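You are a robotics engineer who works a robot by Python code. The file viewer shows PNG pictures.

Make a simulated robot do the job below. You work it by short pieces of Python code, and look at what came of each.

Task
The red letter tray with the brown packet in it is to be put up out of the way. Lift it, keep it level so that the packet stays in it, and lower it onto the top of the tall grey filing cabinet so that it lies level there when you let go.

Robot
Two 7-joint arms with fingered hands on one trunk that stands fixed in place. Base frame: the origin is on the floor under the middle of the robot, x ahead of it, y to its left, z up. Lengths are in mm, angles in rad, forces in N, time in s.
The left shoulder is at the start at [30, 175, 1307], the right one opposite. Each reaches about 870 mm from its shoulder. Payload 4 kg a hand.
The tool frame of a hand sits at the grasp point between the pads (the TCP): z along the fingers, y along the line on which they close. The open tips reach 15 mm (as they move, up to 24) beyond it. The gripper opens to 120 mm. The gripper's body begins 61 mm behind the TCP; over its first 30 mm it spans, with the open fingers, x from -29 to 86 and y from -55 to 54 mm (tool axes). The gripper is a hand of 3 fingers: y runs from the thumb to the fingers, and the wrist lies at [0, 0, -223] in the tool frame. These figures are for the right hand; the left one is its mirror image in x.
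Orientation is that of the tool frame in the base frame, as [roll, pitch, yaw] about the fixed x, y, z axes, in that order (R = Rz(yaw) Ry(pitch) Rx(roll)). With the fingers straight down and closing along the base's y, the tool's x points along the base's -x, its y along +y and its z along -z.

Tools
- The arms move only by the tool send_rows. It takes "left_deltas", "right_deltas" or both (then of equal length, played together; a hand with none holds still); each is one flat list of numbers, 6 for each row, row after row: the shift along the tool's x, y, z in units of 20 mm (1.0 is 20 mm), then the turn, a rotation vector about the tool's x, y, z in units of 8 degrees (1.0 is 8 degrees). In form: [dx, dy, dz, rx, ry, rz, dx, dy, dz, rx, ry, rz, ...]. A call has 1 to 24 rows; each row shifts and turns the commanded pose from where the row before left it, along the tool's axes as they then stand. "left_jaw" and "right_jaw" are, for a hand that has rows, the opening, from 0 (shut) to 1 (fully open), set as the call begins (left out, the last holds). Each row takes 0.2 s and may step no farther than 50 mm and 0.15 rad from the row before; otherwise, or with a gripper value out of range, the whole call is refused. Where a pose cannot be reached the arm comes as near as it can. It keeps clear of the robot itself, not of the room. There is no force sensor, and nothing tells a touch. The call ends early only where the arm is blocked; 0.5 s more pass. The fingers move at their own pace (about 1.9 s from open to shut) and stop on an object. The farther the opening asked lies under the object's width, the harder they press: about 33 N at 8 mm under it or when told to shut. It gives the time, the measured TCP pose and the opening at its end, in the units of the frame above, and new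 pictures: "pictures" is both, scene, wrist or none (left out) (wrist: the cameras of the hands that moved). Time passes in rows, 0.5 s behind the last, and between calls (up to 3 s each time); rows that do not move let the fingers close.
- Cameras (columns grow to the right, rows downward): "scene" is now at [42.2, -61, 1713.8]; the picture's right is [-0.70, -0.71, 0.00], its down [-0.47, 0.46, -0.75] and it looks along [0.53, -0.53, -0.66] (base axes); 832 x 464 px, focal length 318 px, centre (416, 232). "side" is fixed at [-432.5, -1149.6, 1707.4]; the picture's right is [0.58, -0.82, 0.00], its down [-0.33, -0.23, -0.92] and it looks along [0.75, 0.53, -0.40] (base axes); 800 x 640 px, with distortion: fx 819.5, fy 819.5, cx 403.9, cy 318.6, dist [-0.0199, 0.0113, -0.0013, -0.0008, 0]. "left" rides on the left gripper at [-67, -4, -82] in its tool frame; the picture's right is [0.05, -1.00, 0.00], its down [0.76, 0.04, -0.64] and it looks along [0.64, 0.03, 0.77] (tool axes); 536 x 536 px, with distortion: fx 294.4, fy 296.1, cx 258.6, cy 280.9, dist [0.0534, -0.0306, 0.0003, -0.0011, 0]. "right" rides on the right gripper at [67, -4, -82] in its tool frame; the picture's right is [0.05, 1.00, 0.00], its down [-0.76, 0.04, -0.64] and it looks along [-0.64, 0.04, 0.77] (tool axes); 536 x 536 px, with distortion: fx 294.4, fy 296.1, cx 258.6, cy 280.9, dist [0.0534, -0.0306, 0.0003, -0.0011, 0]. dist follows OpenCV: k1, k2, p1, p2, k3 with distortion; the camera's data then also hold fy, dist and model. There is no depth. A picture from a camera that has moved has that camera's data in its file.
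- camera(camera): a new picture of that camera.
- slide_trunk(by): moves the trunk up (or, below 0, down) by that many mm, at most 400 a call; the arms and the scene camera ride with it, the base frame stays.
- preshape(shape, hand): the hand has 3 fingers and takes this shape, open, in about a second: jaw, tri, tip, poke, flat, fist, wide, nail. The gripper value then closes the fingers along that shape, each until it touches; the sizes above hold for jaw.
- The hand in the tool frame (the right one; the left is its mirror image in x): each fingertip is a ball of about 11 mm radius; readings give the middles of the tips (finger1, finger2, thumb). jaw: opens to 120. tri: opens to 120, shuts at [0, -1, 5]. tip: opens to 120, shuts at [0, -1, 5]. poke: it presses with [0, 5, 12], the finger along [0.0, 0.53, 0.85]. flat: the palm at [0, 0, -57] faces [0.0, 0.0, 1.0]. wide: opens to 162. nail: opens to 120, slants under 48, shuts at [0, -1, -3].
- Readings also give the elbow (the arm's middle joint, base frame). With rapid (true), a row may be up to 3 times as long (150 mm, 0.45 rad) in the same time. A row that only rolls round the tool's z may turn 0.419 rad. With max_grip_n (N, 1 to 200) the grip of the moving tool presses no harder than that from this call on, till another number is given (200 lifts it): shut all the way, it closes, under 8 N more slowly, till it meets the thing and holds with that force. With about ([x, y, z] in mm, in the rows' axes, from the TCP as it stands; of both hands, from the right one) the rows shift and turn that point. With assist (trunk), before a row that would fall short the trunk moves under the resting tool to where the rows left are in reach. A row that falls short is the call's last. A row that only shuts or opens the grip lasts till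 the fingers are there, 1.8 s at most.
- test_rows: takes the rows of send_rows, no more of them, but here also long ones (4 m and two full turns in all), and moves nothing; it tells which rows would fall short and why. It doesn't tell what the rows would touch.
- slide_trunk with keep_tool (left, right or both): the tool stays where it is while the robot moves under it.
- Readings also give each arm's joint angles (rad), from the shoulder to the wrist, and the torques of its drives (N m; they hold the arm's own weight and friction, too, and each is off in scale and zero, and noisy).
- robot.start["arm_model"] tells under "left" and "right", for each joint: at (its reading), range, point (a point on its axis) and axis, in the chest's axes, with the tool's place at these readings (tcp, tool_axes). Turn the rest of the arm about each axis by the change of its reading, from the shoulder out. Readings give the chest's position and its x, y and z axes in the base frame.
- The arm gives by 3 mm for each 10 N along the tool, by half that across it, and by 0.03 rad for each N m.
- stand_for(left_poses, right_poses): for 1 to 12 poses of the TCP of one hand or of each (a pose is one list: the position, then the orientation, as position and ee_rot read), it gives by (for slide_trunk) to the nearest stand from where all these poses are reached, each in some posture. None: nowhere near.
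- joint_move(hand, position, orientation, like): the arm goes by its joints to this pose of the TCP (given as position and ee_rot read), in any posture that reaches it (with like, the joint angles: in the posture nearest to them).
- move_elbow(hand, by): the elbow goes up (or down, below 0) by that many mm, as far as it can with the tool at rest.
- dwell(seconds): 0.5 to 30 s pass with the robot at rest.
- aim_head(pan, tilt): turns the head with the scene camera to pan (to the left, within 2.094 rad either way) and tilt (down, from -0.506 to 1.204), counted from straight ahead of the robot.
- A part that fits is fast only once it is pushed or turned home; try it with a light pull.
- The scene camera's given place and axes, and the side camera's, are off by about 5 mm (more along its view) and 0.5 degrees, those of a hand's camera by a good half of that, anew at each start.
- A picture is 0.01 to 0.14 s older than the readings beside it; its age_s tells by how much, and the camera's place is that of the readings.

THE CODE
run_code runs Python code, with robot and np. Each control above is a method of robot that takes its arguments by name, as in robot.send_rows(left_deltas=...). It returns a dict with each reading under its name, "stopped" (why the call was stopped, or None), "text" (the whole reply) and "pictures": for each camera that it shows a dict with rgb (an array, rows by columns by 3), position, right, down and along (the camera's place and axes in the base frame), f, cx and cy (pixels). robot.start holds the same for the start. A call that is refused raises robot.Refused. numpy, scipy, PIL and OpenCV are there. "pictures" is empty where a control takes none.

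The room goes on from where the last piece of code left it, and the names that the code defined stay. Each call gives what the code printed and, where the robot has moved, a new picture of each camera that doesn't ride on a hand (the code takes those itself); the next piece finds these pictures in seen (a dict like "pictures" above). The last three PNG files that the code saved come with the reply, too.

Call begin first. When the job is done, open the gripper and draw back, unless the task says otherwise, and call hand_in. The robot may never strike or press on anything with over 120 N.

Request:
begin()

```text
The code runs in /workdir/runs/start0.
time: 0.0
left_position: [378.3, -36.2, 1497.0]
left_ee_rot: [-3.141, 0.001, -3.14]
left_opening: 119.8
left_shape: jaw
left_fingertips: [[-15.2, 70.6, 4.9], [15.1, 70.7, 5.1], [-0.4, -72.7, 3.4]]
left_joint angles: [-0.857, 0.452, -0.136, 1.134, -0.204, 1.791, 2.278]
left_joint torques: [-3.34, -9.06, 1.68, -5.66, 0.0, -0.06, 0.1]
left_elbow: [149.5, 149.9, 1620.0]
right_position: [349.9, -430.0, 1531.7]
right_ee_rot: [-3.14, 0.001, -3.141]
right_opening: 119.9
right_shape: jaw
right_fingertips: [[14.9, 71.3, 4.7], [-15.2, 70.0, 4.6], [-0.6, -71.8, 3.6]]
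right_joint angles: [0.346, 0.138, 0.101, 0.916, -0.384, 1.97, -1.99]
right_joint torques: [-4.01, -10.3, 1.78, -4.5, -0.07, -0.01, -0.13]
right_elbow: [108.0, -308.5, 1605.3]
trunk travel left (down, up): [-369.0, 171.0]
chest position: [0.6, -0.4, 1306.6]
chest axes: [[1.0, 0.0004, -0.0003], [-0.0004, 1.0, 0.0], [0.0003, 0.0, 1.0]]
head pan, tilt: [-0.778, 0.723]
at 0 s; pictures: scene, side
```

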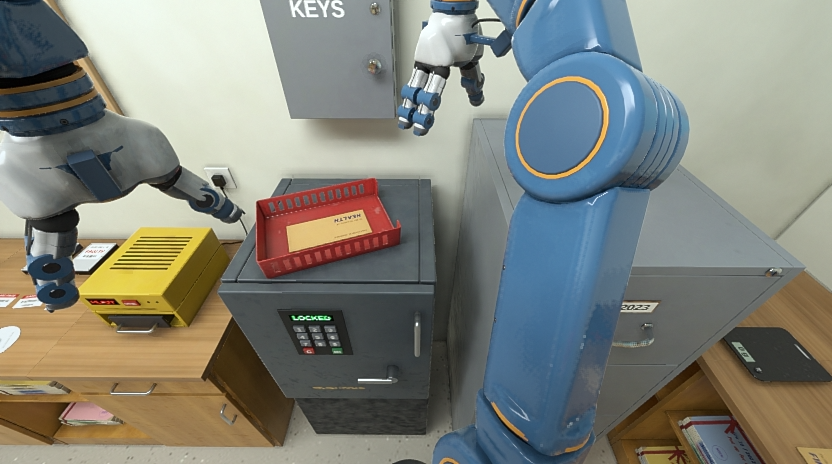

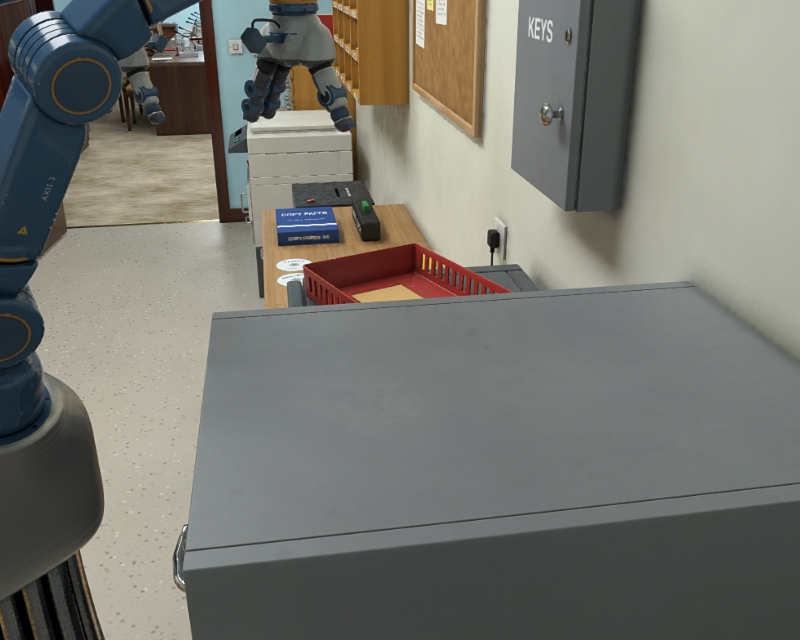

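```python
import numpy as np, cv2, json
from PIL import Image
s=robot.start
print(s.keys())
print(s['arm_model'])
for k,v in s['pictures'].items():
    print(k,{a:b for a,b in v.items() if a!='rgb'})
def save(p,name,scale=1,crop=None):
    im=Image.fromarray(np.array(p['rgb']).astype(np.uint8))
    if crop: im=im.crop(crop)
    if scale!=1: im=im.resize((int(im.width*scale),int(im.height*scale)),Image.LANCZOS)
    im.save(name)
rl=robot.camera(camera='left'); rr=robot.camera(camera='right')
print(rl.keys())
for r in (rl,rr):
  for k,v in r['pictures'].items():
    print(k,{a:b for a,b in v.items() if a!='rgb'})
save(rl['pictures']['left'],'l.png',1.5); save(rr['pictures']['right'],'r.png',1.5)
save(s['pictures']['scene'],'s.png',4,(200,140,480,320))
```

```text
dict_keys(['stopped', 'text', 'time', 'left_position', 'left_ee_rot', 'left_opening', 'left_shape', 'left_fingertips', 'left_joint angles', 'left_joint torques', 'left_elbow', 'right_position', 'right_ee_rot', 'right_opening', 'right_shape', 'right_fingertips', 'right_joint angles', 'right_joint torques', 'right_elbow', 'trunk travel left (down, up)', 'chest position', 'chest axes', 'head pan, tilt', 'pictures', 'arm_model'])
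{'left': {'at': [-0.85748, 0.45221, -0.13596, 1.13429, -0.20455, 1.79088, 2.27765], 'range': [[-2.25147, 2.25147], [-1.46608, 2.05949], [-2.56563, 2.56563], [0.03491, 2.56563], [-2.86234, 2.86234], [-2.00713, 2.00713], [-3.00197, 3.00197]], 'point': [[29.7, 120.2, -150.1], [29.6, 175.0, 0.2], [58.1, 174.8, 95.9], [149.4, 149.3, 311.7], [221.2, 97.5, 367.6], [376.3, -34.8, 413.3], [376.3, -34.8, 343.3]], 'axis': [[-0.0003, 0.3429, 0.9394], [0.7563, 0.6147, -0.2242], [-0.2857, 0.002, -0.9583], [0.6695, 0.7159, -0.1981], [-0.7422, 0.6335, -0.2186], [0.6492, 0.7606, 0.0001], [-0.0004, 0.0001, 1.0]], 'slides': [False, False, False, False, False, False, False], 'tcp': [376.4, -34.8, 190.7], 'tool_axes': [[-1.0, -0.0004, -0.0004], [-0.0004, 1.0, -0.0001], [0.0004, -0.0001, -1.0]]}, 'right': {'at': [0.34592, 0.13701, 0.10105, 0.917, -0.38432, 1.97117, -1.98985], 'range': [[-2.25147, 2.25147], [-1.46608, 2.05949], [-2.56563, 2.56563], [0.03491, 2.56563], [-2.86234, 2.86234], [-2.00713, 2.00713], [-3.00197, 3.00197]], 'point': [[29.7, -120.1, -150.1], [29.6, -175.0, 0.2], [42.4, -213.2, 91.5], [106.9, -308.9, 297.1], [172.2, -352.8, 366.2], [348.0, -431.0, 447.7], [348.0, -431.0, 377.7]], 'axis': [[0.0003, 0.3429, -0.9394], [0.339, 0.8837, 0.3227], [0.1283, -0.3832, 0.9147], [0.2432, 0.9063, 0.3456], [0.8412, -0.3744, 0.3901], [0.4065, 0.9136, 0.0003], [0.0004, 0.0001, -1.0]], 'slides': [False, False, False, False, False, False, False], 'tcp': [348.1, -430.9, 225.1], 'tool_axes': [[-1.0, -0.0003, -0.0004], [-0.0003, 1.0, 0.0001], [0.0004, 0.0001, -1.0]]}}
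scene {'position': array([  42.2,  -61. , 1713.8]), 'right': array([-7.024e-01, -7.118e-01,  2.000e-04]), 'down': array([-0.471 ,  0.4646, -0.7499]), 'along': array([ 0.5337, -0.5268, -0.6616]), 'f': 317.7, 'cx': 416.0, 'cy': 232.0, 'age_s': 0.034}
right {'position': array([ 282.6, -434.3, 1611.9]), 'right': array([-5.480e-02,  9.985e-01,  3.000e-04]), 'down': array([0.7639, 0.0417, 0.644 ]), 'along': array([ 0.643 ,  0.0355, -0.7651]), 'f': 294.4, 'cx': 258.6, 'cy': 280.9, 'fy': 296.1, 'dist': array([ 0.0534, -0.0306,  0.0003, -0.0011,  0.    ]), 'model': 'radial', 'age_s': 0.036}
left {'position': array([ 444. ,  -38.3, 1580. ]), 'right': array([-0.053 , -0.9986, -0.001 ]), 'down': array([-0.764 ,  0.0399,  0.6439]), 'along': array([-0.6429,  0.0349, -0.7651]), 'f': 294.4, 'cx': 258.6, 'cy': 280.9, 'fy': 296.1, 'dist': array([ 0.0534, -0.0306,  0.0003, -0.0011,  0.    ]), 'model': 'radial', 'age_s': 0.025}
side {'position': array([ -432.5, -1149.6,  1707.4]), 'right': array([ 0.5789, -0.8154,  0.    ]), 'down': array([-0.3255, -0.2311, -0.9169]), 'along': array([ 0.7476,  0.5308, -0.3992]), 'f': 819.5, 'cx': 403.9, 'cy': 318.6, 'fy': 819.5, 'dist': array([-0.0199,  0.0113, -0.0013, -0.0008,  0.    ]), 'model': 'radial', 'age_s': 0.034}
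dict_keys(['stopped', 'text', 'taken', 'pictures'])
left {'position': array([ 444. ,  -38.3, 1580. ]), 'right': array([-0.053 , -0.9986, -0.001 ]), 'down': array([-0.764 ,  0.0399,  0.6439]), 'along': array([-0.6429,  0.0349, -0.7651]), 'f': 294.4, 'cx': 258.6, 'cy': 280.9, 'fy': 296.1, 'dist': array([ 0.0534, -0.0306,  0.0003, -0.0011,  0.    ]), 'model': 'radial', 'age_s': 0.025}
right {'position': array([ 282.6, -434.3, 1611.9]), 'right': array([-5.480e-02,  9.985e-01,  3.000e-04]), 'down': array([0.7639, 0.0417, 0.644 ]), 'along': array([ 0.643 ,  0.0355, -0.7651]), 'f': 294.4, 'cx': 258.6, 'cy': 280.9, 'fy': 296.1, 'dist': array([ 0.0534, -0.0306,  0.0003, -0.0011,  0.    ]), 'model': 'radial', 'age_s': 0.036}
at 0 s; pictures: l.png, r.png, s.png
```

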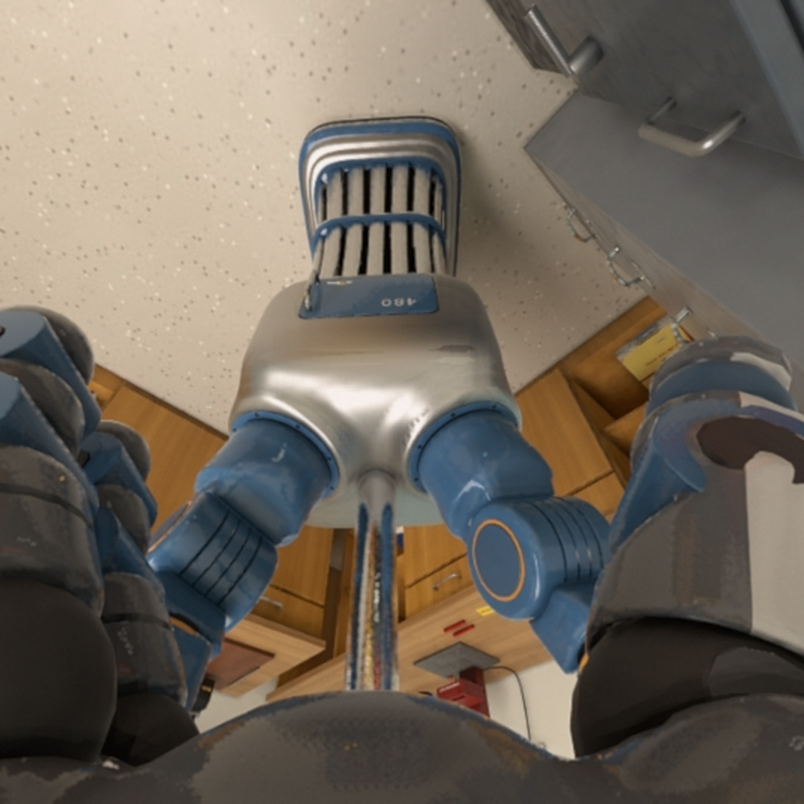

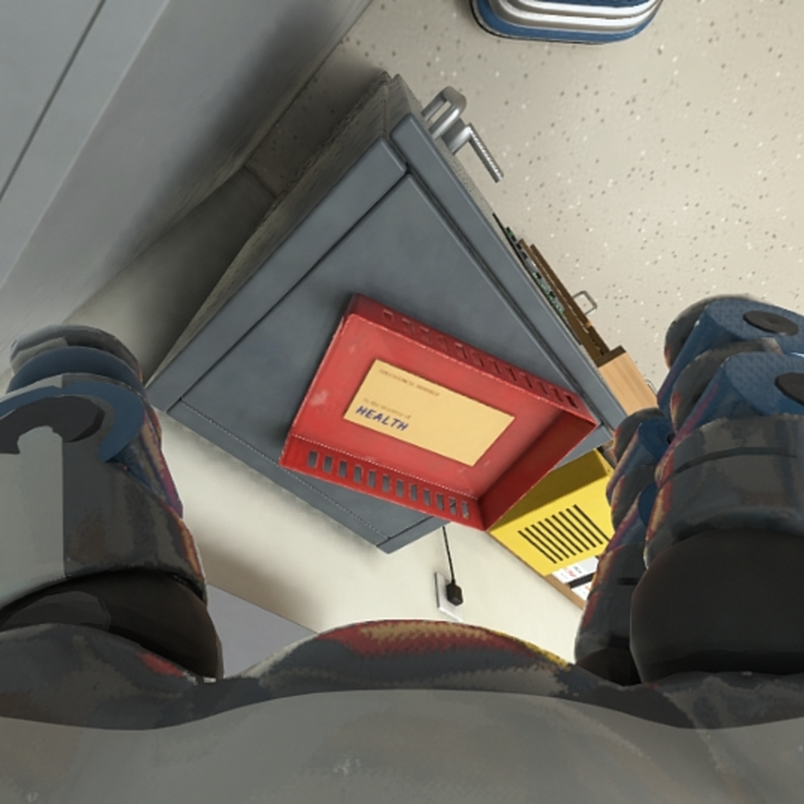

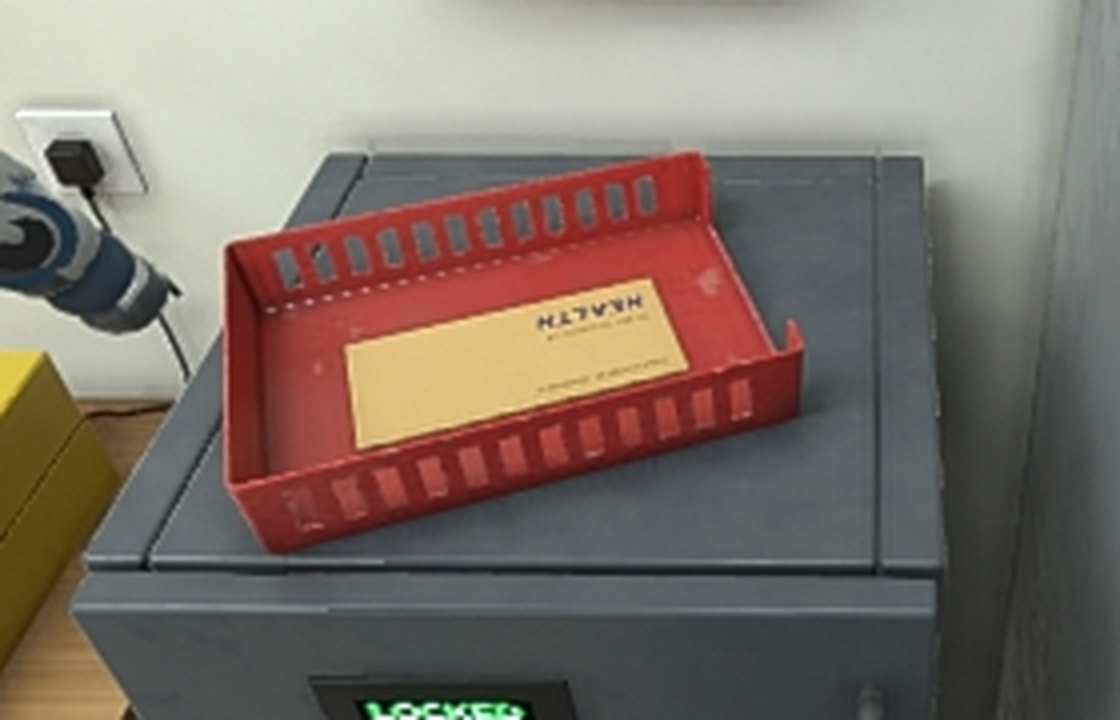

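```python
from scipy.spatial.transform import Rotation as Rot
def ray(p,u,v):
    fx=p['f']; fy=p.get('fy',fx)
    if 'dist' in p and p['dist'] is not None:
        K=np.array([[fx,0,p['cx']],[0,fy,p['cy']],[0,0,1]])
        x,y=cv2.undistortPoints(np.array([[[u,v]]],float),K,np.array(p['dist'],float))[0,0]
    else: x,y=(u-p['cx'])/fx,(v-p['cy'])/fy
    d=np.array(p['right'])*x+np.array(p['down'])*y+np.array(p['along'])
    return np.array(p['position'],float),d/np.linalg.norm(d)
def proj(p,X):
    X=np.atleast_2d(np.array(X,float))-p['position']
    c=np.c_[X@p['right'],X@p['down'],X@p['along']]
    fx=p['f']; fy=p.get('fy',fx)
    K=np.array([[fx,0,p['cx']],[0,fy,p['cy']],[0,0,1]])
    d=np.array(p.get('dist',np.zeros(5)),float)
    return cv2.projectPoints(c,np.zeros(3),np.zeros(3),K,d)[0][:,0]
def tri(*obs):
    A=np.zeros((3,3));b=np.zeros(3);rs=[]
    for p,u,v in obs:
        o,d=ray(p,u,v);M=np.eye(3)-np.outer(d,d);A+=M;b+=M@o;rs.append((o,M))
    X=np.linalg.solve(A,b)
    return X.round(1),[round(np.linalg.norm(M@(X-o)),1) for o,M in rs]
def onz(p,u,v,z):
    o,d=ray(p,u,v);return (o+d*(z-o[2])/d[2]).round(1)
from PIL import ImageDraw
def zoom(p,name,crop,scale,marks=None,step=20):
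    im=Image.fromarray(np.array(p['rgb']).astype(np.uint8)).crop(crop)
    im=im.resize((int(im.width*scale),int(im.height*scale)),Image.BICUBIC)
    d=ImageDraw.Draw(im)
    if step:
      for u in range((crop[0]//step+1)*step,crop[2],step):
        x=(u-crop[0]+.5)*scale; d.line([x,0,x,8],fill=(0,255,255)); d.text((x+2,8),str(u),fill=(0,255,255))
      for v in range((crop[1]//step+1)*step,crop[3],step):
        y=(v-crop[1]+.5)*scale; d.line([0,y,8,y],fill=(0,255,255)); d.text((10,y-4),str(v),fill=(0,255,255))
    if marks is not None:
        for u,v in marks:
            x=(u-crop[0]+.5)*scale;y=(v-crop[1]+.5)*scale
            d.ellipse([x-3,y-3,x+3,y+3],outline=(0,255,0))
    im.save(name)
P0=s['pictures']
zoom(P0['right'],'r.png',(170,180,420,370),4)
zoom(P0['side'],'sd.png',(280,220,560,330),4)
zoom(P0['scene'],'s.png',(240,160,420,300),6)
```

```text
at 0 s; pictures: r.png, sd.png, s.png
```

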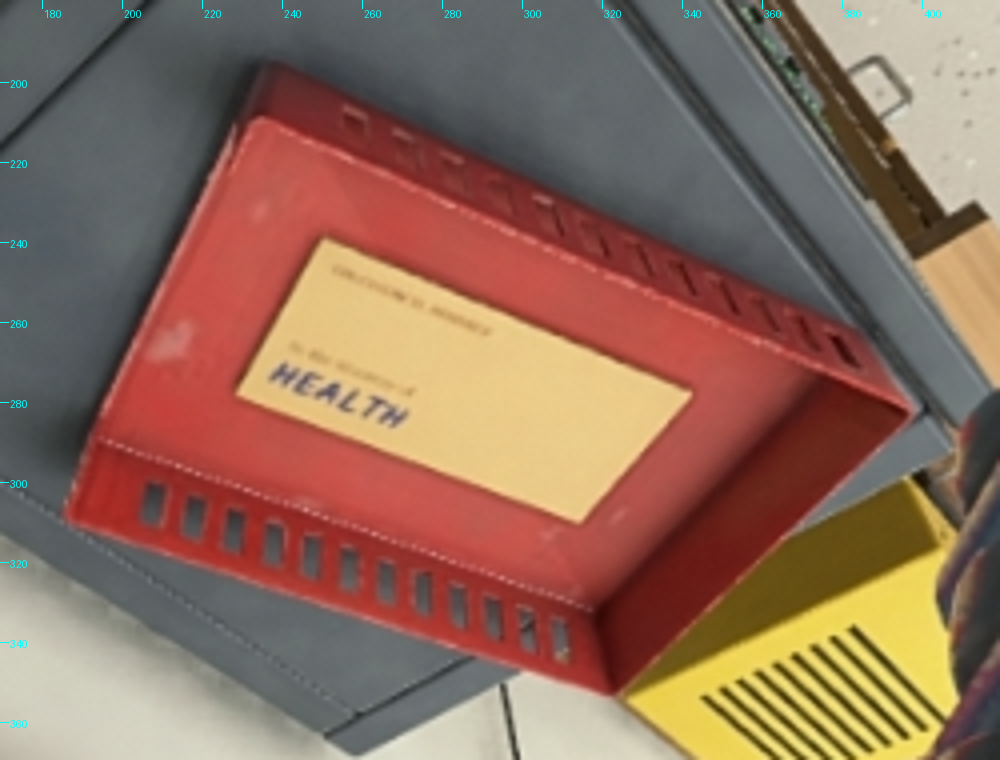

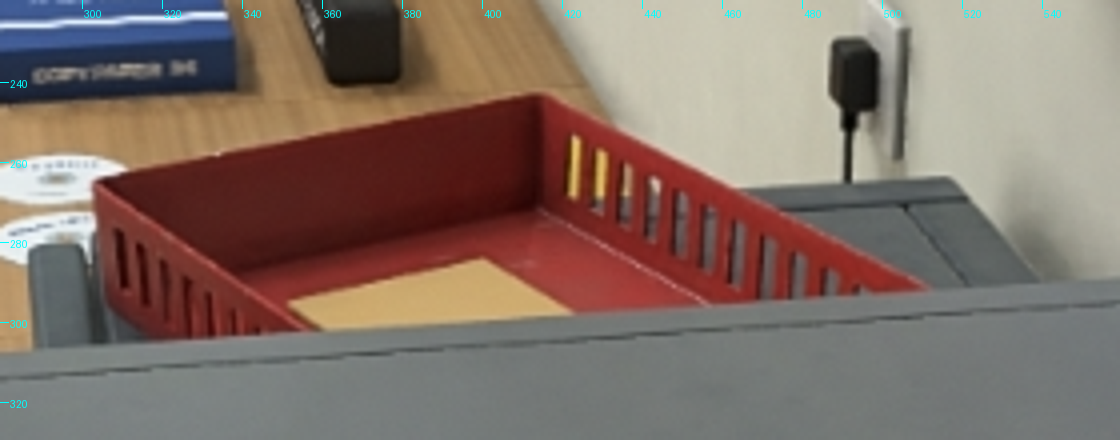

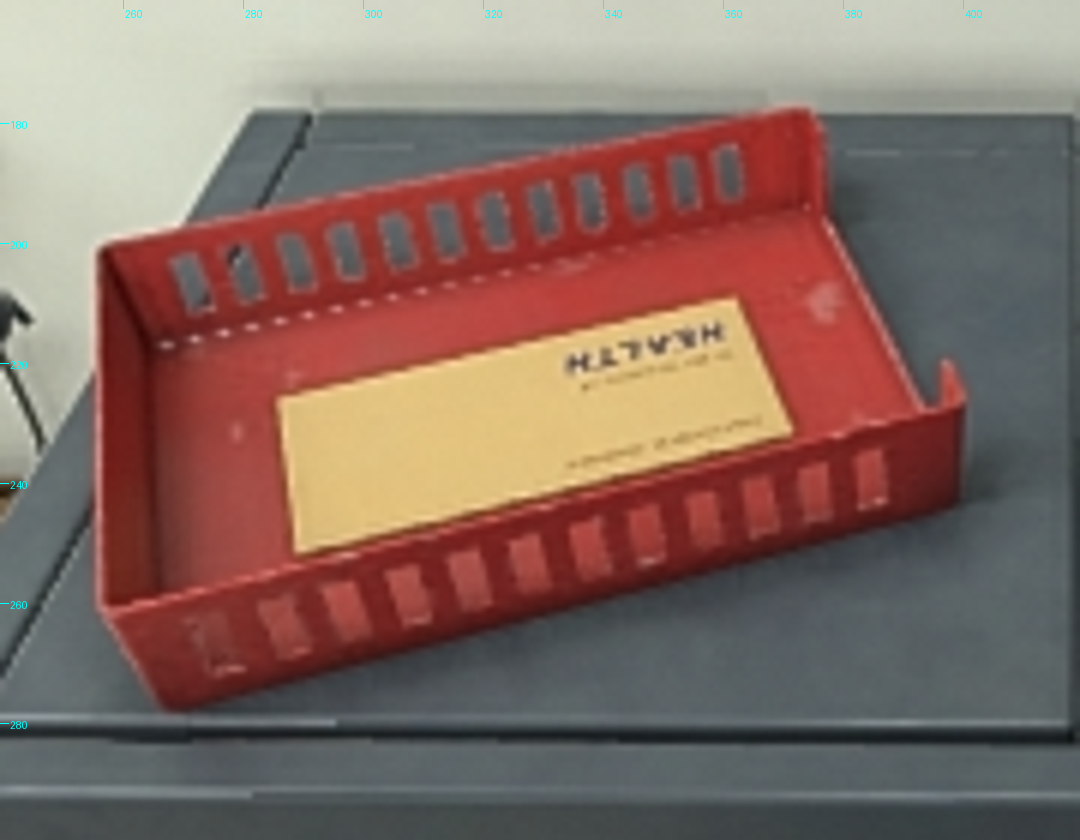

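```python
S,R_,D=P0['scene'],P0['right'],P0['side']
def z(crop,sc,x,y): return (crop[0]+x/sc-.5,crop[1]+y/sc-.5)
zr=lambda x,y:(R_,*z((170,180),4,x,y)); zs=lambda x,y:(S,*z((240,160),6,x,y)); zd=lambda x,y:(D,*z((280,220),4,x,y))
print('near-left top',tri(zr(912,412),zs(103,610),zd(95,182)), tri(zr(912,412),zs(103,610)), tri(zs(103,610),zd(95,182)))
print('far-left top',tri(zr(617,696),zs(100,246),zd(540,94)),tri(zr(617,696),zs(100,246)),tri(zs(100,246),zd(540,94)))
print('far-right top',tri(zr(66,521),zs(810,106)))
print('near-right top',tri(zr(255,117),zs(966,402)))
print('near-right bot',tri(zr(270,62),zs(960,504)))
print('packet',tri(zr(324,237),zs(794,433)),tri(zr(236,395),zs(738,296)),tri(zr(580,523),zs(278,399),zd(484,259)),tri(zr(693,395),zs(296,554),zd(287,301)))
print('safe back-left',tri(zr(358,756),zs(250,112),zd(950,178)))
# cabinet
print('cab far back', tri((S,473,119),(D,692,282)))
zoom(P0['scene'],'s.png',(420,90,832,400),3)
```

```text
near-left top (array([ 639.7, -152.6, 1186.4]), [np.float64(8.0), np.float64(7.2), np.float64(3.4)]) (array([ 633. , -152.6, 1192.9]), [np.float64(6.9), np.float64(6.9)]) (array([ 647.7, -151.9, 1185.2]), [np.float64(2.9), np.float64(2.9)])
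far-left top (array([ 865.8, -250.2, 1187.3]), [np.float64(8.4), np.float64(7.2), np.float64(3.3)]) (array([ 852.1, -249.3, 1196.5]), [np.float64(6.7), np.float64(6.7)]) (array([ 872. , -251.5, 1188. ]), [np.float64(3.3), np.float64(3.3)])
far-right top (array([ 714.6, -553.7, 1202.2]), [np.float64(4.4), np.float64(4.4)])
near-right top (array([ 494.9, -459.4, 1198.1]), [np.float64(4.7), np.float64(4.7)])
near-right bot (array([ 499. , -456.9, 1138.8]), [np.float64(4.5), np.float64(4.5)])
packet (array([ 581.2, -431.1, 1143.4]), [np.float64(5.1), np.float64(5.1)]) (array([ 677.2, -473.2, 1145.7]), [np.float64(5.3), np.float64(5.3)]) (array([ 778.2, -278.4, 1131.4]), [np.float64(7.8), np.float64(6.6), np.float64(2.9)]) (array([ 678.4, -235.3, 1131.8]), [np.float64(7.5), np.float64(6.1), np.float64(3.1)])
safe back-left (array([1041.5, -394.2, 1119.2]), [np.float64(9.2), np.float64(7.4), np.float64(2.6)])
cab far back (array([ 613.4, -875.4, 1320.6]), [np.float64(1.0), np.float64(1.0)])
at 0 s; pictures: s.png
```

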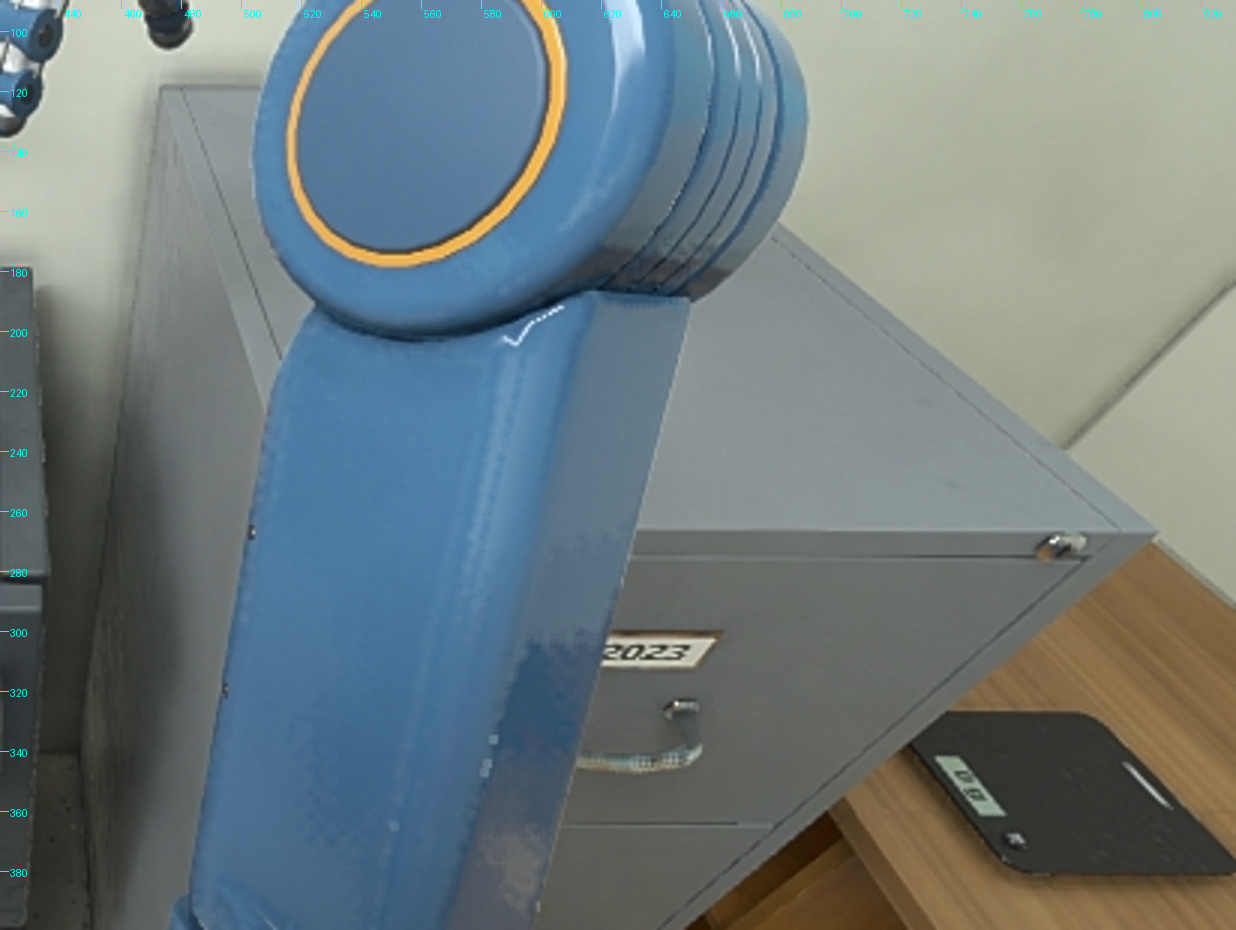

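```python
print('cab front right',tri((S,420+1157/3,90+533/3),(D,184,569)))
for uv in [(212,313),(692,282),(184,569),(799,503)]: print(uv,onz(D,*uv,1320))
for uv in [(473,119),(805.5,267.5),(632,267),(680,164)]: print(uv,onz(S,*uv,1320))
# key box
print('keybox bottom front right',tri((S,396,118),(D,565,210)))
print('keybox bottom front left',tri((S,291,118),(D,512,166)))
print('keybox knob',tri((S,374,67),(D,546,113)))
for uv in [(219,292),(434,292),(431,179),(282,179)]: print(uv,onz(S,*uv,1125))
print(robot.start['text'])
```

```text
cab front right (array([-156.2, -766.6, 1323.9]), [np.float64(0.9), np.float64(0.9)])
(212, 313) [ 172.9 -436.5 1320. ]
(692, 282) [ 612.3 -875.4 1320. ]
(184, 569) [-152.4 -762.9 1320. ]
(799, 503) [  176.7 -1096.9  1320. ]
(473, 119) [ 615.9 -878.6 1320. ]
(805.5, 267.5) [-158.7 -773.2 1320. ]
(632, 267) [  44.5 -568.8 1320. ]
(680, 164) [   82.2 -1018.3  1320. ]
keybox bottom front right (array([ 712.1, -643.2, 1358.9]), [np.float64(2.6), np.float64(2.6)])
keybox bottom front left (array([ 925.9, -434.2, 1358. ]), [np.float64(1.3), np.float64(1.3)])
keybox knob (array([ 728.1, -591.8, 1498. ]), [np.float64(1.5), np.float64(1.5)])
(219, 292) [ 687.4  -59.3 1125. ]
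(434, 292) [ 339.1 -412.4 1125. ]
(431, 179) [ 677.8 -761.1 1125. ]
(282, 179) [1039.1 -394.7 1125. ]
time: 0.0
left_position: [378.3, -36.2, 1497.0]
left_ee_rot: [-3.141, 0.001, -3.14]
left_opening: 119.8
left_shape: jaw
left_fingertips: [[-15.2, 70.6, 4.9], [15.1, 70.7, 5.1], [-0.4, -72.7, 3.4]]
left_joint angles: [-0.857, 0.452, -0.136, 1.134, -0.204, 1.791, 2.278]
left_joint torques: [-3.34, -9.06, 1.68, -5.66, 0.0, -0.06, 0.1]
left_elbow: [149.5, 149.9, 1620.0]
right_position: [349.9, -430.0, 1531.7]
right_ee_rot: [-3.14, 0.001, -3.141]
right_opening: 119.9
right_shape: jaw
right_fingertips: [[14.9, 71.3, 4.7], [-15.2, 70.0, 4.6], [-0.6, -71.8, 3.6]]
right_joint angles: [0.346, 0.138, 0.101, 0.916, -0.384, 1.97, -1.99]
right_joint torques: [-4.01, -10.3, 1.78, -4.5, -0.07, -0.01, -0.13]
right_elbow: [108.0, -308.5, 1605.3]
trunk travel left (down, up): [-369.0, 171.0]
chest position: [0.6, -0.4, 1306.6]
chest axes: [[1.0, 0.0004, -0.0003], [-0.0004, 1.0, 0.0], [0.0003, 0.0, 1.0]]
head pan, tilt: [-0.778, 0.723]
at 0 s; pictures: none, as the robot has not moved
```

```python
def Rm(e): return Rot.from_euler('xyz',e).as_matrix()
last=robot.start
cmd={h:(np.array(last[h+'_position'],float),Rm(last[h+'_ee_rot'])) for h in('left','right')}
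def mkrows(p0,R0,p1,R1,step=15,astep=0.08,n=None,ease=False):
    rv=Rot.from_matrix(R0.T@R1).as_rotvec()
    if n is None: n=max(1,int(np.ceil(max(np.linalg.norm(p1-p0)/step,np.linalg.norm(rv)/astep))))
    ts=np.arange(1,n+1)/n
    if ease: ts=(1-np.cos(np.pi*ts))/2
    poses=[(p0+(p1-p0)*t,R0@Rot.from_rotvec(rv*t).as_matrix()) for t in ts]
    return poses2rows(p0,R0,poses)
def poses2rows(p0,R0,poses):
    rows=[];p,R=p0,R0
    for q,Q in poses:
        rows.append(list(R.T@(q-p)/20)+list(Rot.from_matrix(R.T@Q).as_rotvec()/np.radians(8)));p,R=q,Q
    return np.array(rows)
def show(r,h='right'):
    print('t',r['time'],'stopped',r['stopped'],h,r[h+'_position'],r[h+'_ee_rot'],'open',r[h+'_opening'])
    print('  q',r[h+'_joint angles'],'tau',r[h+'_joint torques'],'elbow',r[h+'_elbow'],'chest',r['chest position'])
    print('  tips',r[h+'_fingertips'])
    p,R=cmd[h]; print('  err',(np.array(r[h+'_position'])-p).round(1),np.degrees(Rot.from_matrix(Rm(r[h+'_ee_rot'])@R.T).as_rotvec()).round(2))
def send(h,rows,jaw=None,**kw):
    global last
    for i in range(0,len(rows),24):
        a={h+'_deltas':[float(x) for x in np.array(rows[i:i+24]).ravel()]}
        if jaw is not None: a[h+'_jaw']=jaw
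        last=robot.send_rows(**a,**kw)
        if last['stopped']:
            print('STOPPED',last['text']); cmd[h]=(np.array(last[h+'_position'],float),Rm(last[h+'_ee_rot'])); return last
        p,R=cmd[h]
        for row in rows[i:i+24]:
            p=p+R@np.array(row[:3])*20; R=R@Rot.from_rotvec(np.array(row[3:])*np.radians(8)).as_matrix()
        cmd[h]=(p,R)
    return last
def move(h,p1=None,R1=None,jaw=None,step=15,astep=0.08,n=None,ease=False,**kw):
    p0,R0=cmd[h]
    p1=p0 if p1 is None else np.array(p1,float); R1=R0 if R1 is None else R1
    r=send(h,mkrows(p0,R0,p1,R1,step,astep,n,ease),jaw,**kw); show(r,h); return r
def Rz(d): return Rot.from_euler('z',d,degrees=True).as_matrix()
Rdown=np.array([[-1,0,0],[0,1,0],[0,0,-1.]])
r=move('right',None,Rz(42)@Rdown,jaw=0.03,pictures='both')
r=robot.dwell(seconds=1); show(r)
pd=robot.camera(camera='side')['pictures']['side']; pr=robot.camera(camera='right')['pictures']['right']
zoom(pd,'sd.png',(210,0,390,160),6); save(pr,'r.png',1.6)
```

```text
t 2.5 stopped None right [350.6, -430.9, 1531.0] [-3.14, 0.001, -2.411] open 58.4
  q [0.382, 0.14, 0.148, 0.915, -0.393, 1.974, -2.716] tau [-4.32, -10.23, 1.74, -4.58, -0.16, 0.05, -0.08] elbow [105.4, -308.9, 1602.6] chest [0.6, -0.5, 1306.6]
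  tips [[14.9, 41.1, 5.4], [-15.1, 41.2, 4.8], [-0.2, -40.5, 3.8]]
  err [ 0.7 -0.9 -0.7] [-0.03 -0.1  -0.14]
t 3.7 stopped None right [350.6, -430.9, 1531.0] [3.14, -0.001, -2.408] open 21.7
  q [0.382, 0.14, 0.148, 0.915, -0.393, 1.974, -2.714] tau [-3.98, -10.87, 1.74, -4.44, -0.09, -0.04, -0.08] elbow [105.4, -308.9, 1602.6] chest [0.6, -0.5, 1306.6]
  tips [[14.7, 24.4, 5.4], [-15.2, 25.5, 4.2], [-0.1, -20.1, 4.0]]
  err [ 0.7 -0.9 -0.7] [0.03 0.1  0.03]
at 4 s; pictures: scene, side, sd.png, r.png
```

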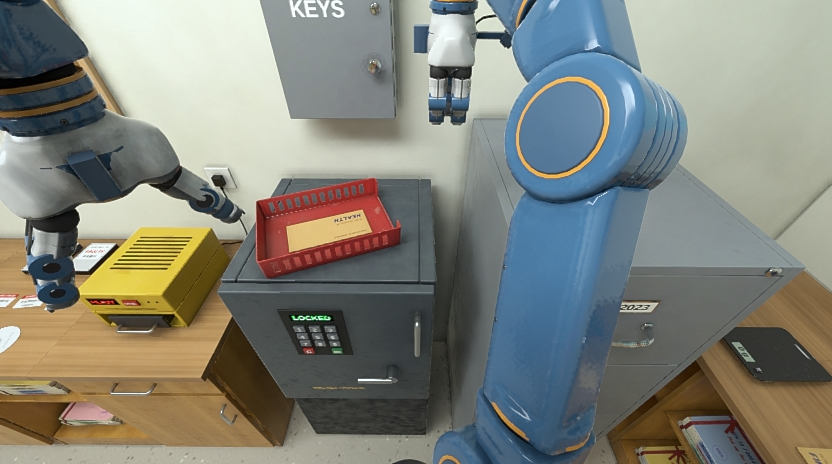

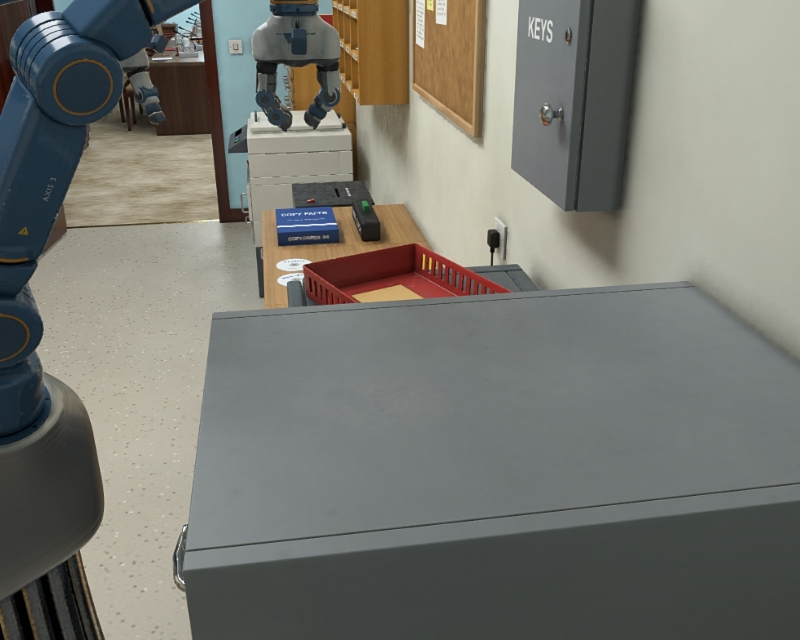

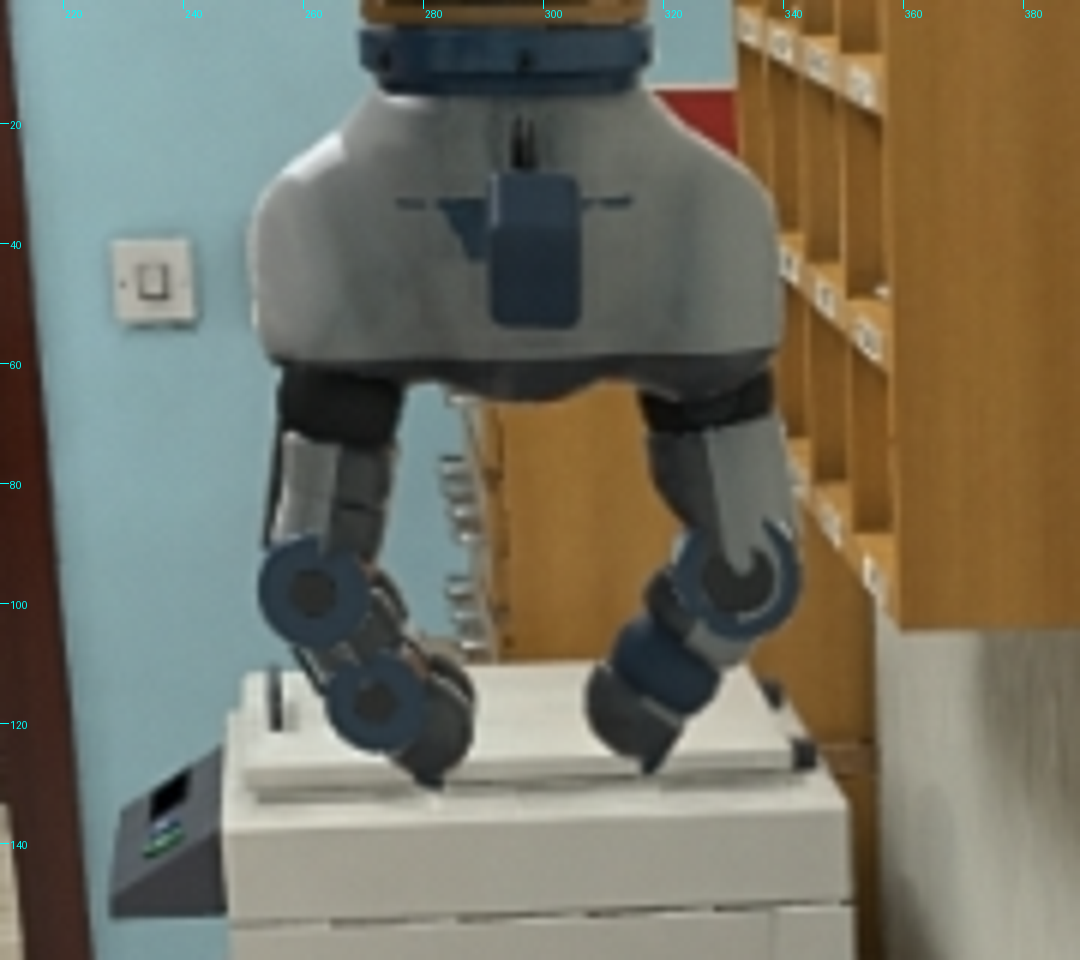

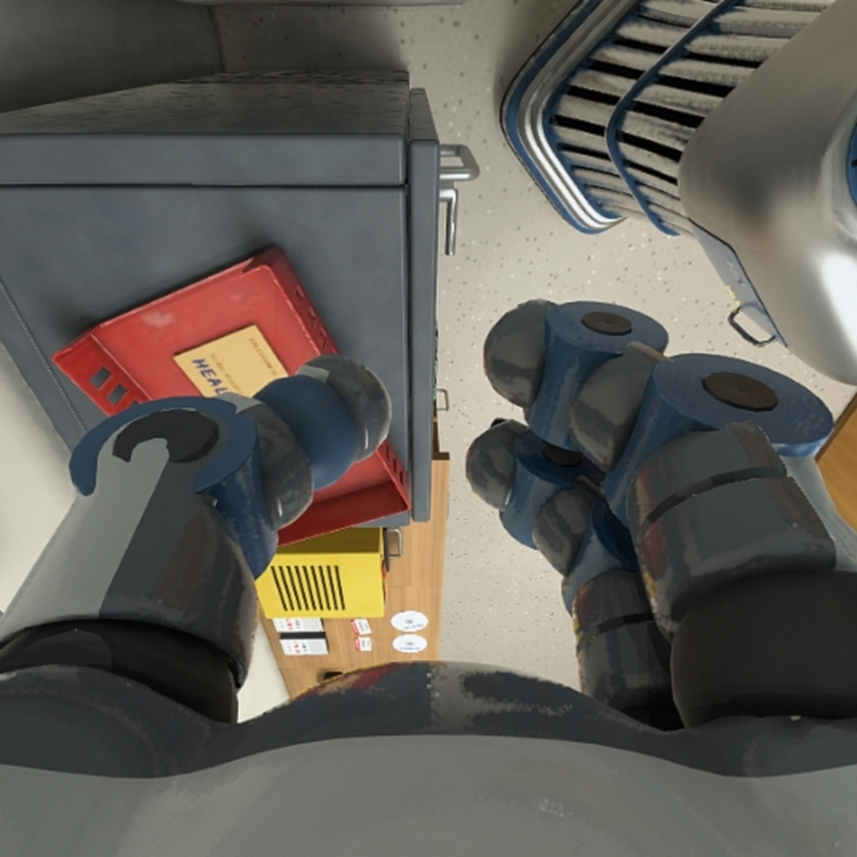

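```python
r=move('right',None,None,jaw=0.0)
r=robot.dwell(seconds=1); show(r)
pd=robot.camera(camera='side')['pictures']['side']; pr=robot.camera(camera='right')['pictures']['right']
zoom(pd,'sd.png',(210,0,390,160),6); save(pr,'r.png',1.6)
print(r['text'])
```

```text
t 5.0 stopped None right [350.6, -430.9, 1531.0] [3.14, -0.001, -2.408] open 0.1
  q [0.382, 0.14, 0.148, 0.915, -0.393, 1.974, -2.714] tau [-4.17, -10.53, 1.46, -4.28, -0.1, -0.03, -0.12] elbow [105.4, -308.9, 1602.6] chest [0.6, -0.5, 1306.6]
  tips [[15.9, 5.7, 5.9], [-14.6, 6.1, 5.7], [0.3, -7.8, 1.9]]
  err [ 0.7 -0.9 -0.7] [0.03 0.1  0.03]
t 6.0 stopped None right [350.6, -430.9, 1531.0] [3.14, -0.001, -2.408] open 0.1
  q [0.382, 0.14, 0.148, 0.915, -0.393, 1.974, -2.714] tau [-4.27, -10.83, 1.67, -4.5, -0.14, -0.09, -0.1] elbow [105.4, -308.9, 1602.6] chest [0.6, -0.5, 1306.6]
  tips [[18.8, -3.8, 1.2], [-19.3, -3.2, 1.9], [-0.5, 1.1, -3.3]]
  err [ 0.7 -0.9 -0.7] [0.03 0.1  0.03]
time: 6.0
left_position: [378.7, -36.3, 1496.7]
left_ee_rot: [-3.141, 0.001, -3.14]
left_opening: 119.8
left_shape: jaw
left_fingertips: [[-15.2, 70.6, 4.9], [15.1, 70.7, 5.1], [-0.4, -72.7, 3.4]]
left_joint angles: [-0.857, 0.454, -0.136, 1.134, -0.204, 1.791, 2.278]
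left_joint torques: [-3.25, -9.17, 1.62, -5.55, 0.0, -0.04, 0.1]
left_elbow: [149.5, 149.9, 1620.0]
right_position: [350.6, -430.9, 1531.0]
right_ee_rot: [3.14, -0.001, -2.408]
right_opening: 0.1
right_shape: jaw
right_fingertips: [[18.8, -3.8, 1.2], [-19.3, -3.2, 1.9], [-0.5, 1.1, -3.3]]
right_joint angles: [0.382, 0.14, 0.148, 0.915, -0.393, 1.974, -2.714]
right_joint torques: [-4.27, -10.83, 1.67, -4.5, -0.14, -0.09, -0.1]
right_elbow: [105.4, -308.9, 1602.6]
trunk travel left (down, up): [-369.0, 171.0]
chest position: [0.6, -0.5, 1306.6]
chest axes: [[1.0, 0.0003, -0.0003], [-0.0003, 1.0, 0.0001], [0.0003, -0.0001, 1.0]]
head pan, tilt: [-0.778, 0.723]
at 6 s; pictures: scene, side, sd.png, r.png
```

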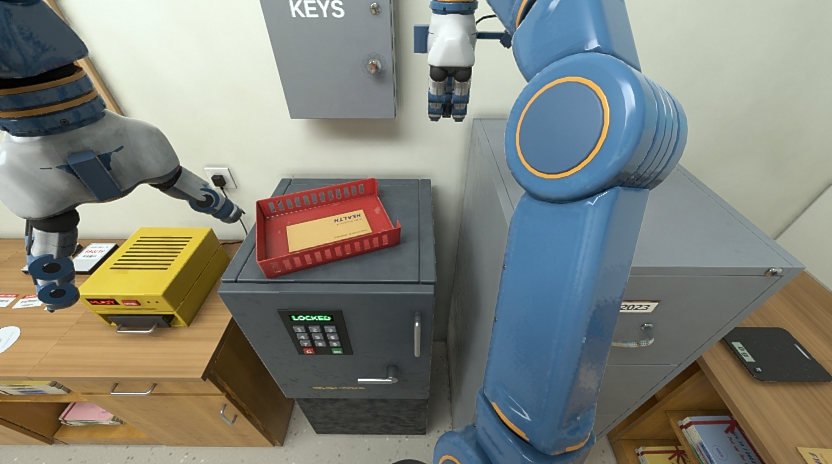

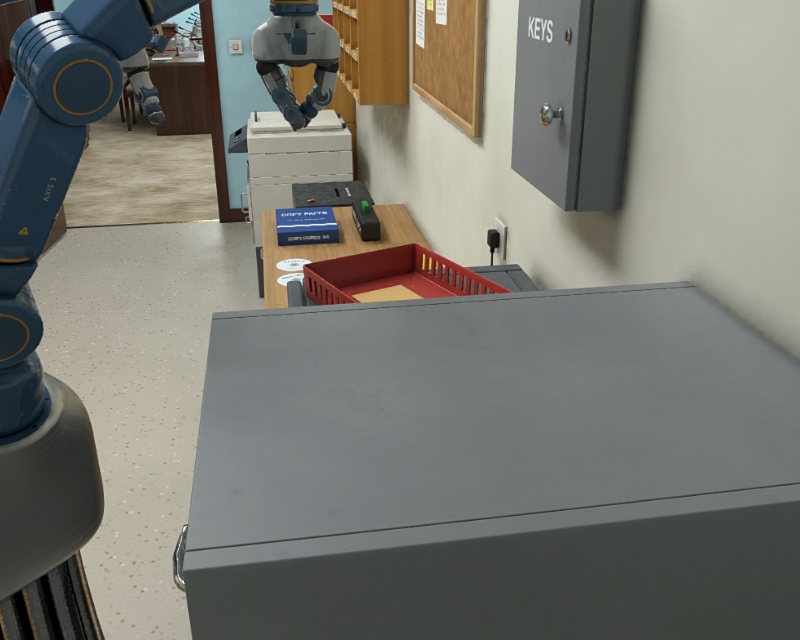

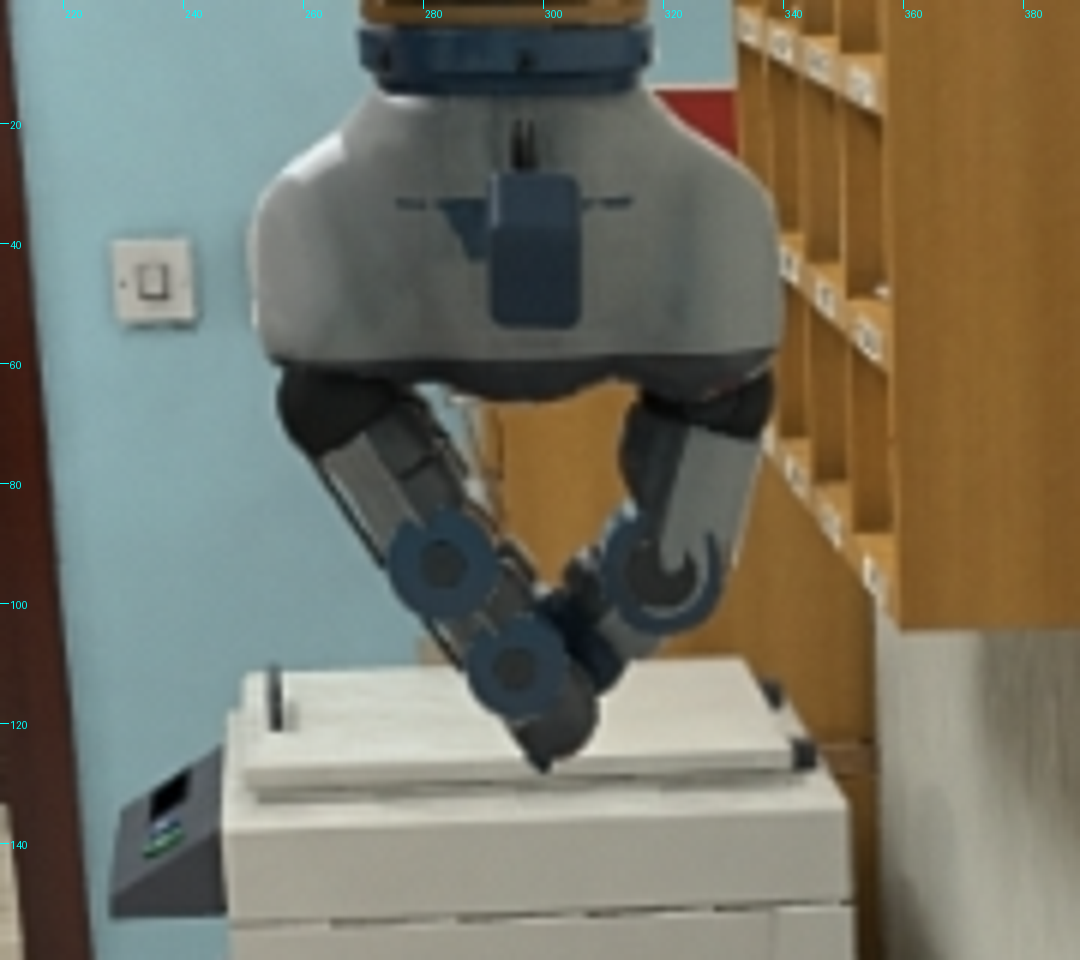

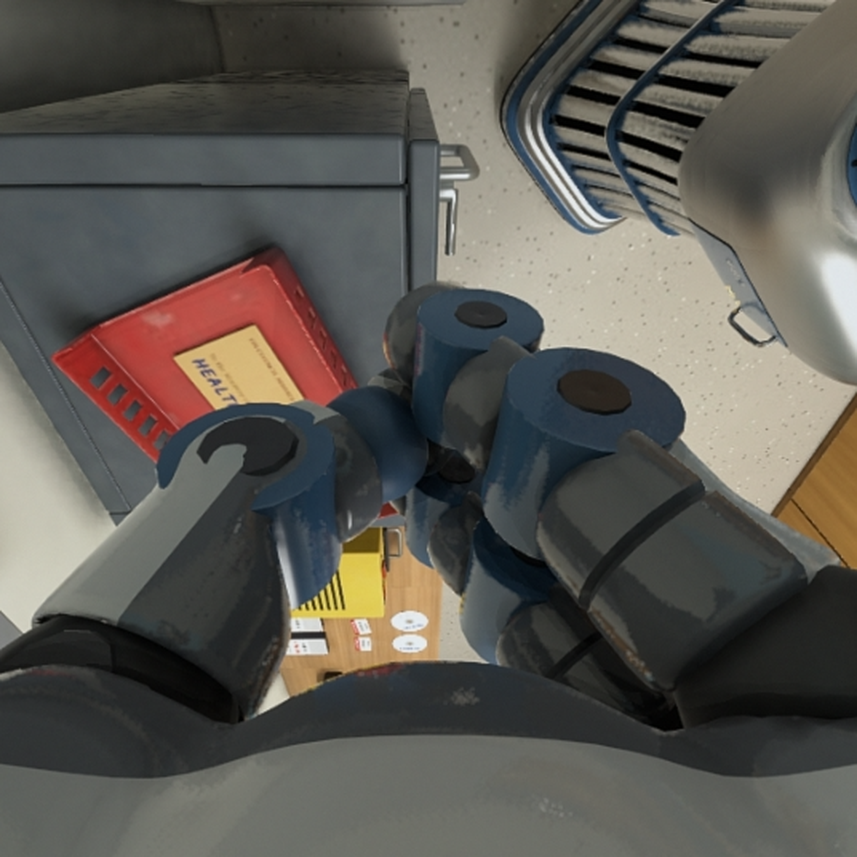

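```python
r=move('right',None,None,jaw=0.6)
def Rg(az,tilt):
    # az: azimuth of 'away' direction (near wall -> far wall)
    a=np.array([np.cos(np.radians(az)),np.sin(np.radians(az)),0]);dn=np.array([0,0,-1.]);t=np.radians(tilt)
    y=-a*np.cos(t)+dn*np.sin(t); zz=dn*np.cos(t)+a*np.sin(t)
    return np.c_[np.cross(y,zz),y,zz]
def eul(R): return Rot.from_matrix(R).as_euler('xyz')
way=[(np.array([560,-295,1320.]),Rg(-25,30)),(np.array([573,-299,1155.]),Rg(-25,30)),(np.array([573,-299,1200.]),Rg(-25,30)),(np.array([500,-280,1400.]),Rg(-45,30)),(np.array([320,-500,1400.]),Rg(-45,30)),(np.array([120,-713,1400.]),Rg(-45,30)),(np.array([120,-713,1350.]),Rg(-45,30))]
rows=poses2rows(*cmd['right'],way)
t=robot.test_rows(right_deltas=[float(x) for x in rows.ravel()]); print(t['text'])
```

```text
t 7.6 stopped None right [350.5, -430.9, 1531.0] [3.14, -0.001, -2.408] open 70.7
  q [0.382, 0.14, 0.148, 0.915, -0.393, 1.974, -2.714] tau [-4.05, -10.27, 1.73, -4.53, -0.12, 0.01, -0.07] elbow [105.4, -308.9, 1602.6] chest [0.6, -0.5, 1306.6]
  tips [[16.0, 45.9, 5.3], [-15.8, 46.0, 5.1], [0.9, -48.2, 3.0]]
  err [ 0.6 -0.9 -0.7] [0.03 0.1  0.03]
right hand would fall short: row 6 (row 6: joint 7 at its end (1 is at the shoulder); short by 10.0 mm and 0.0 rad; another posture of the arm reaches the last pose; with assist the robot looks for a place from which the rows are in reach)
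right fingertips at the last pose, as now bent (base frame): [[81.0, -699.0, 1323.0], [104.0, -676.0, 1323.0], [149.0, -744.0, 1371.0]]
at 8 s; pictures: scene, side
```

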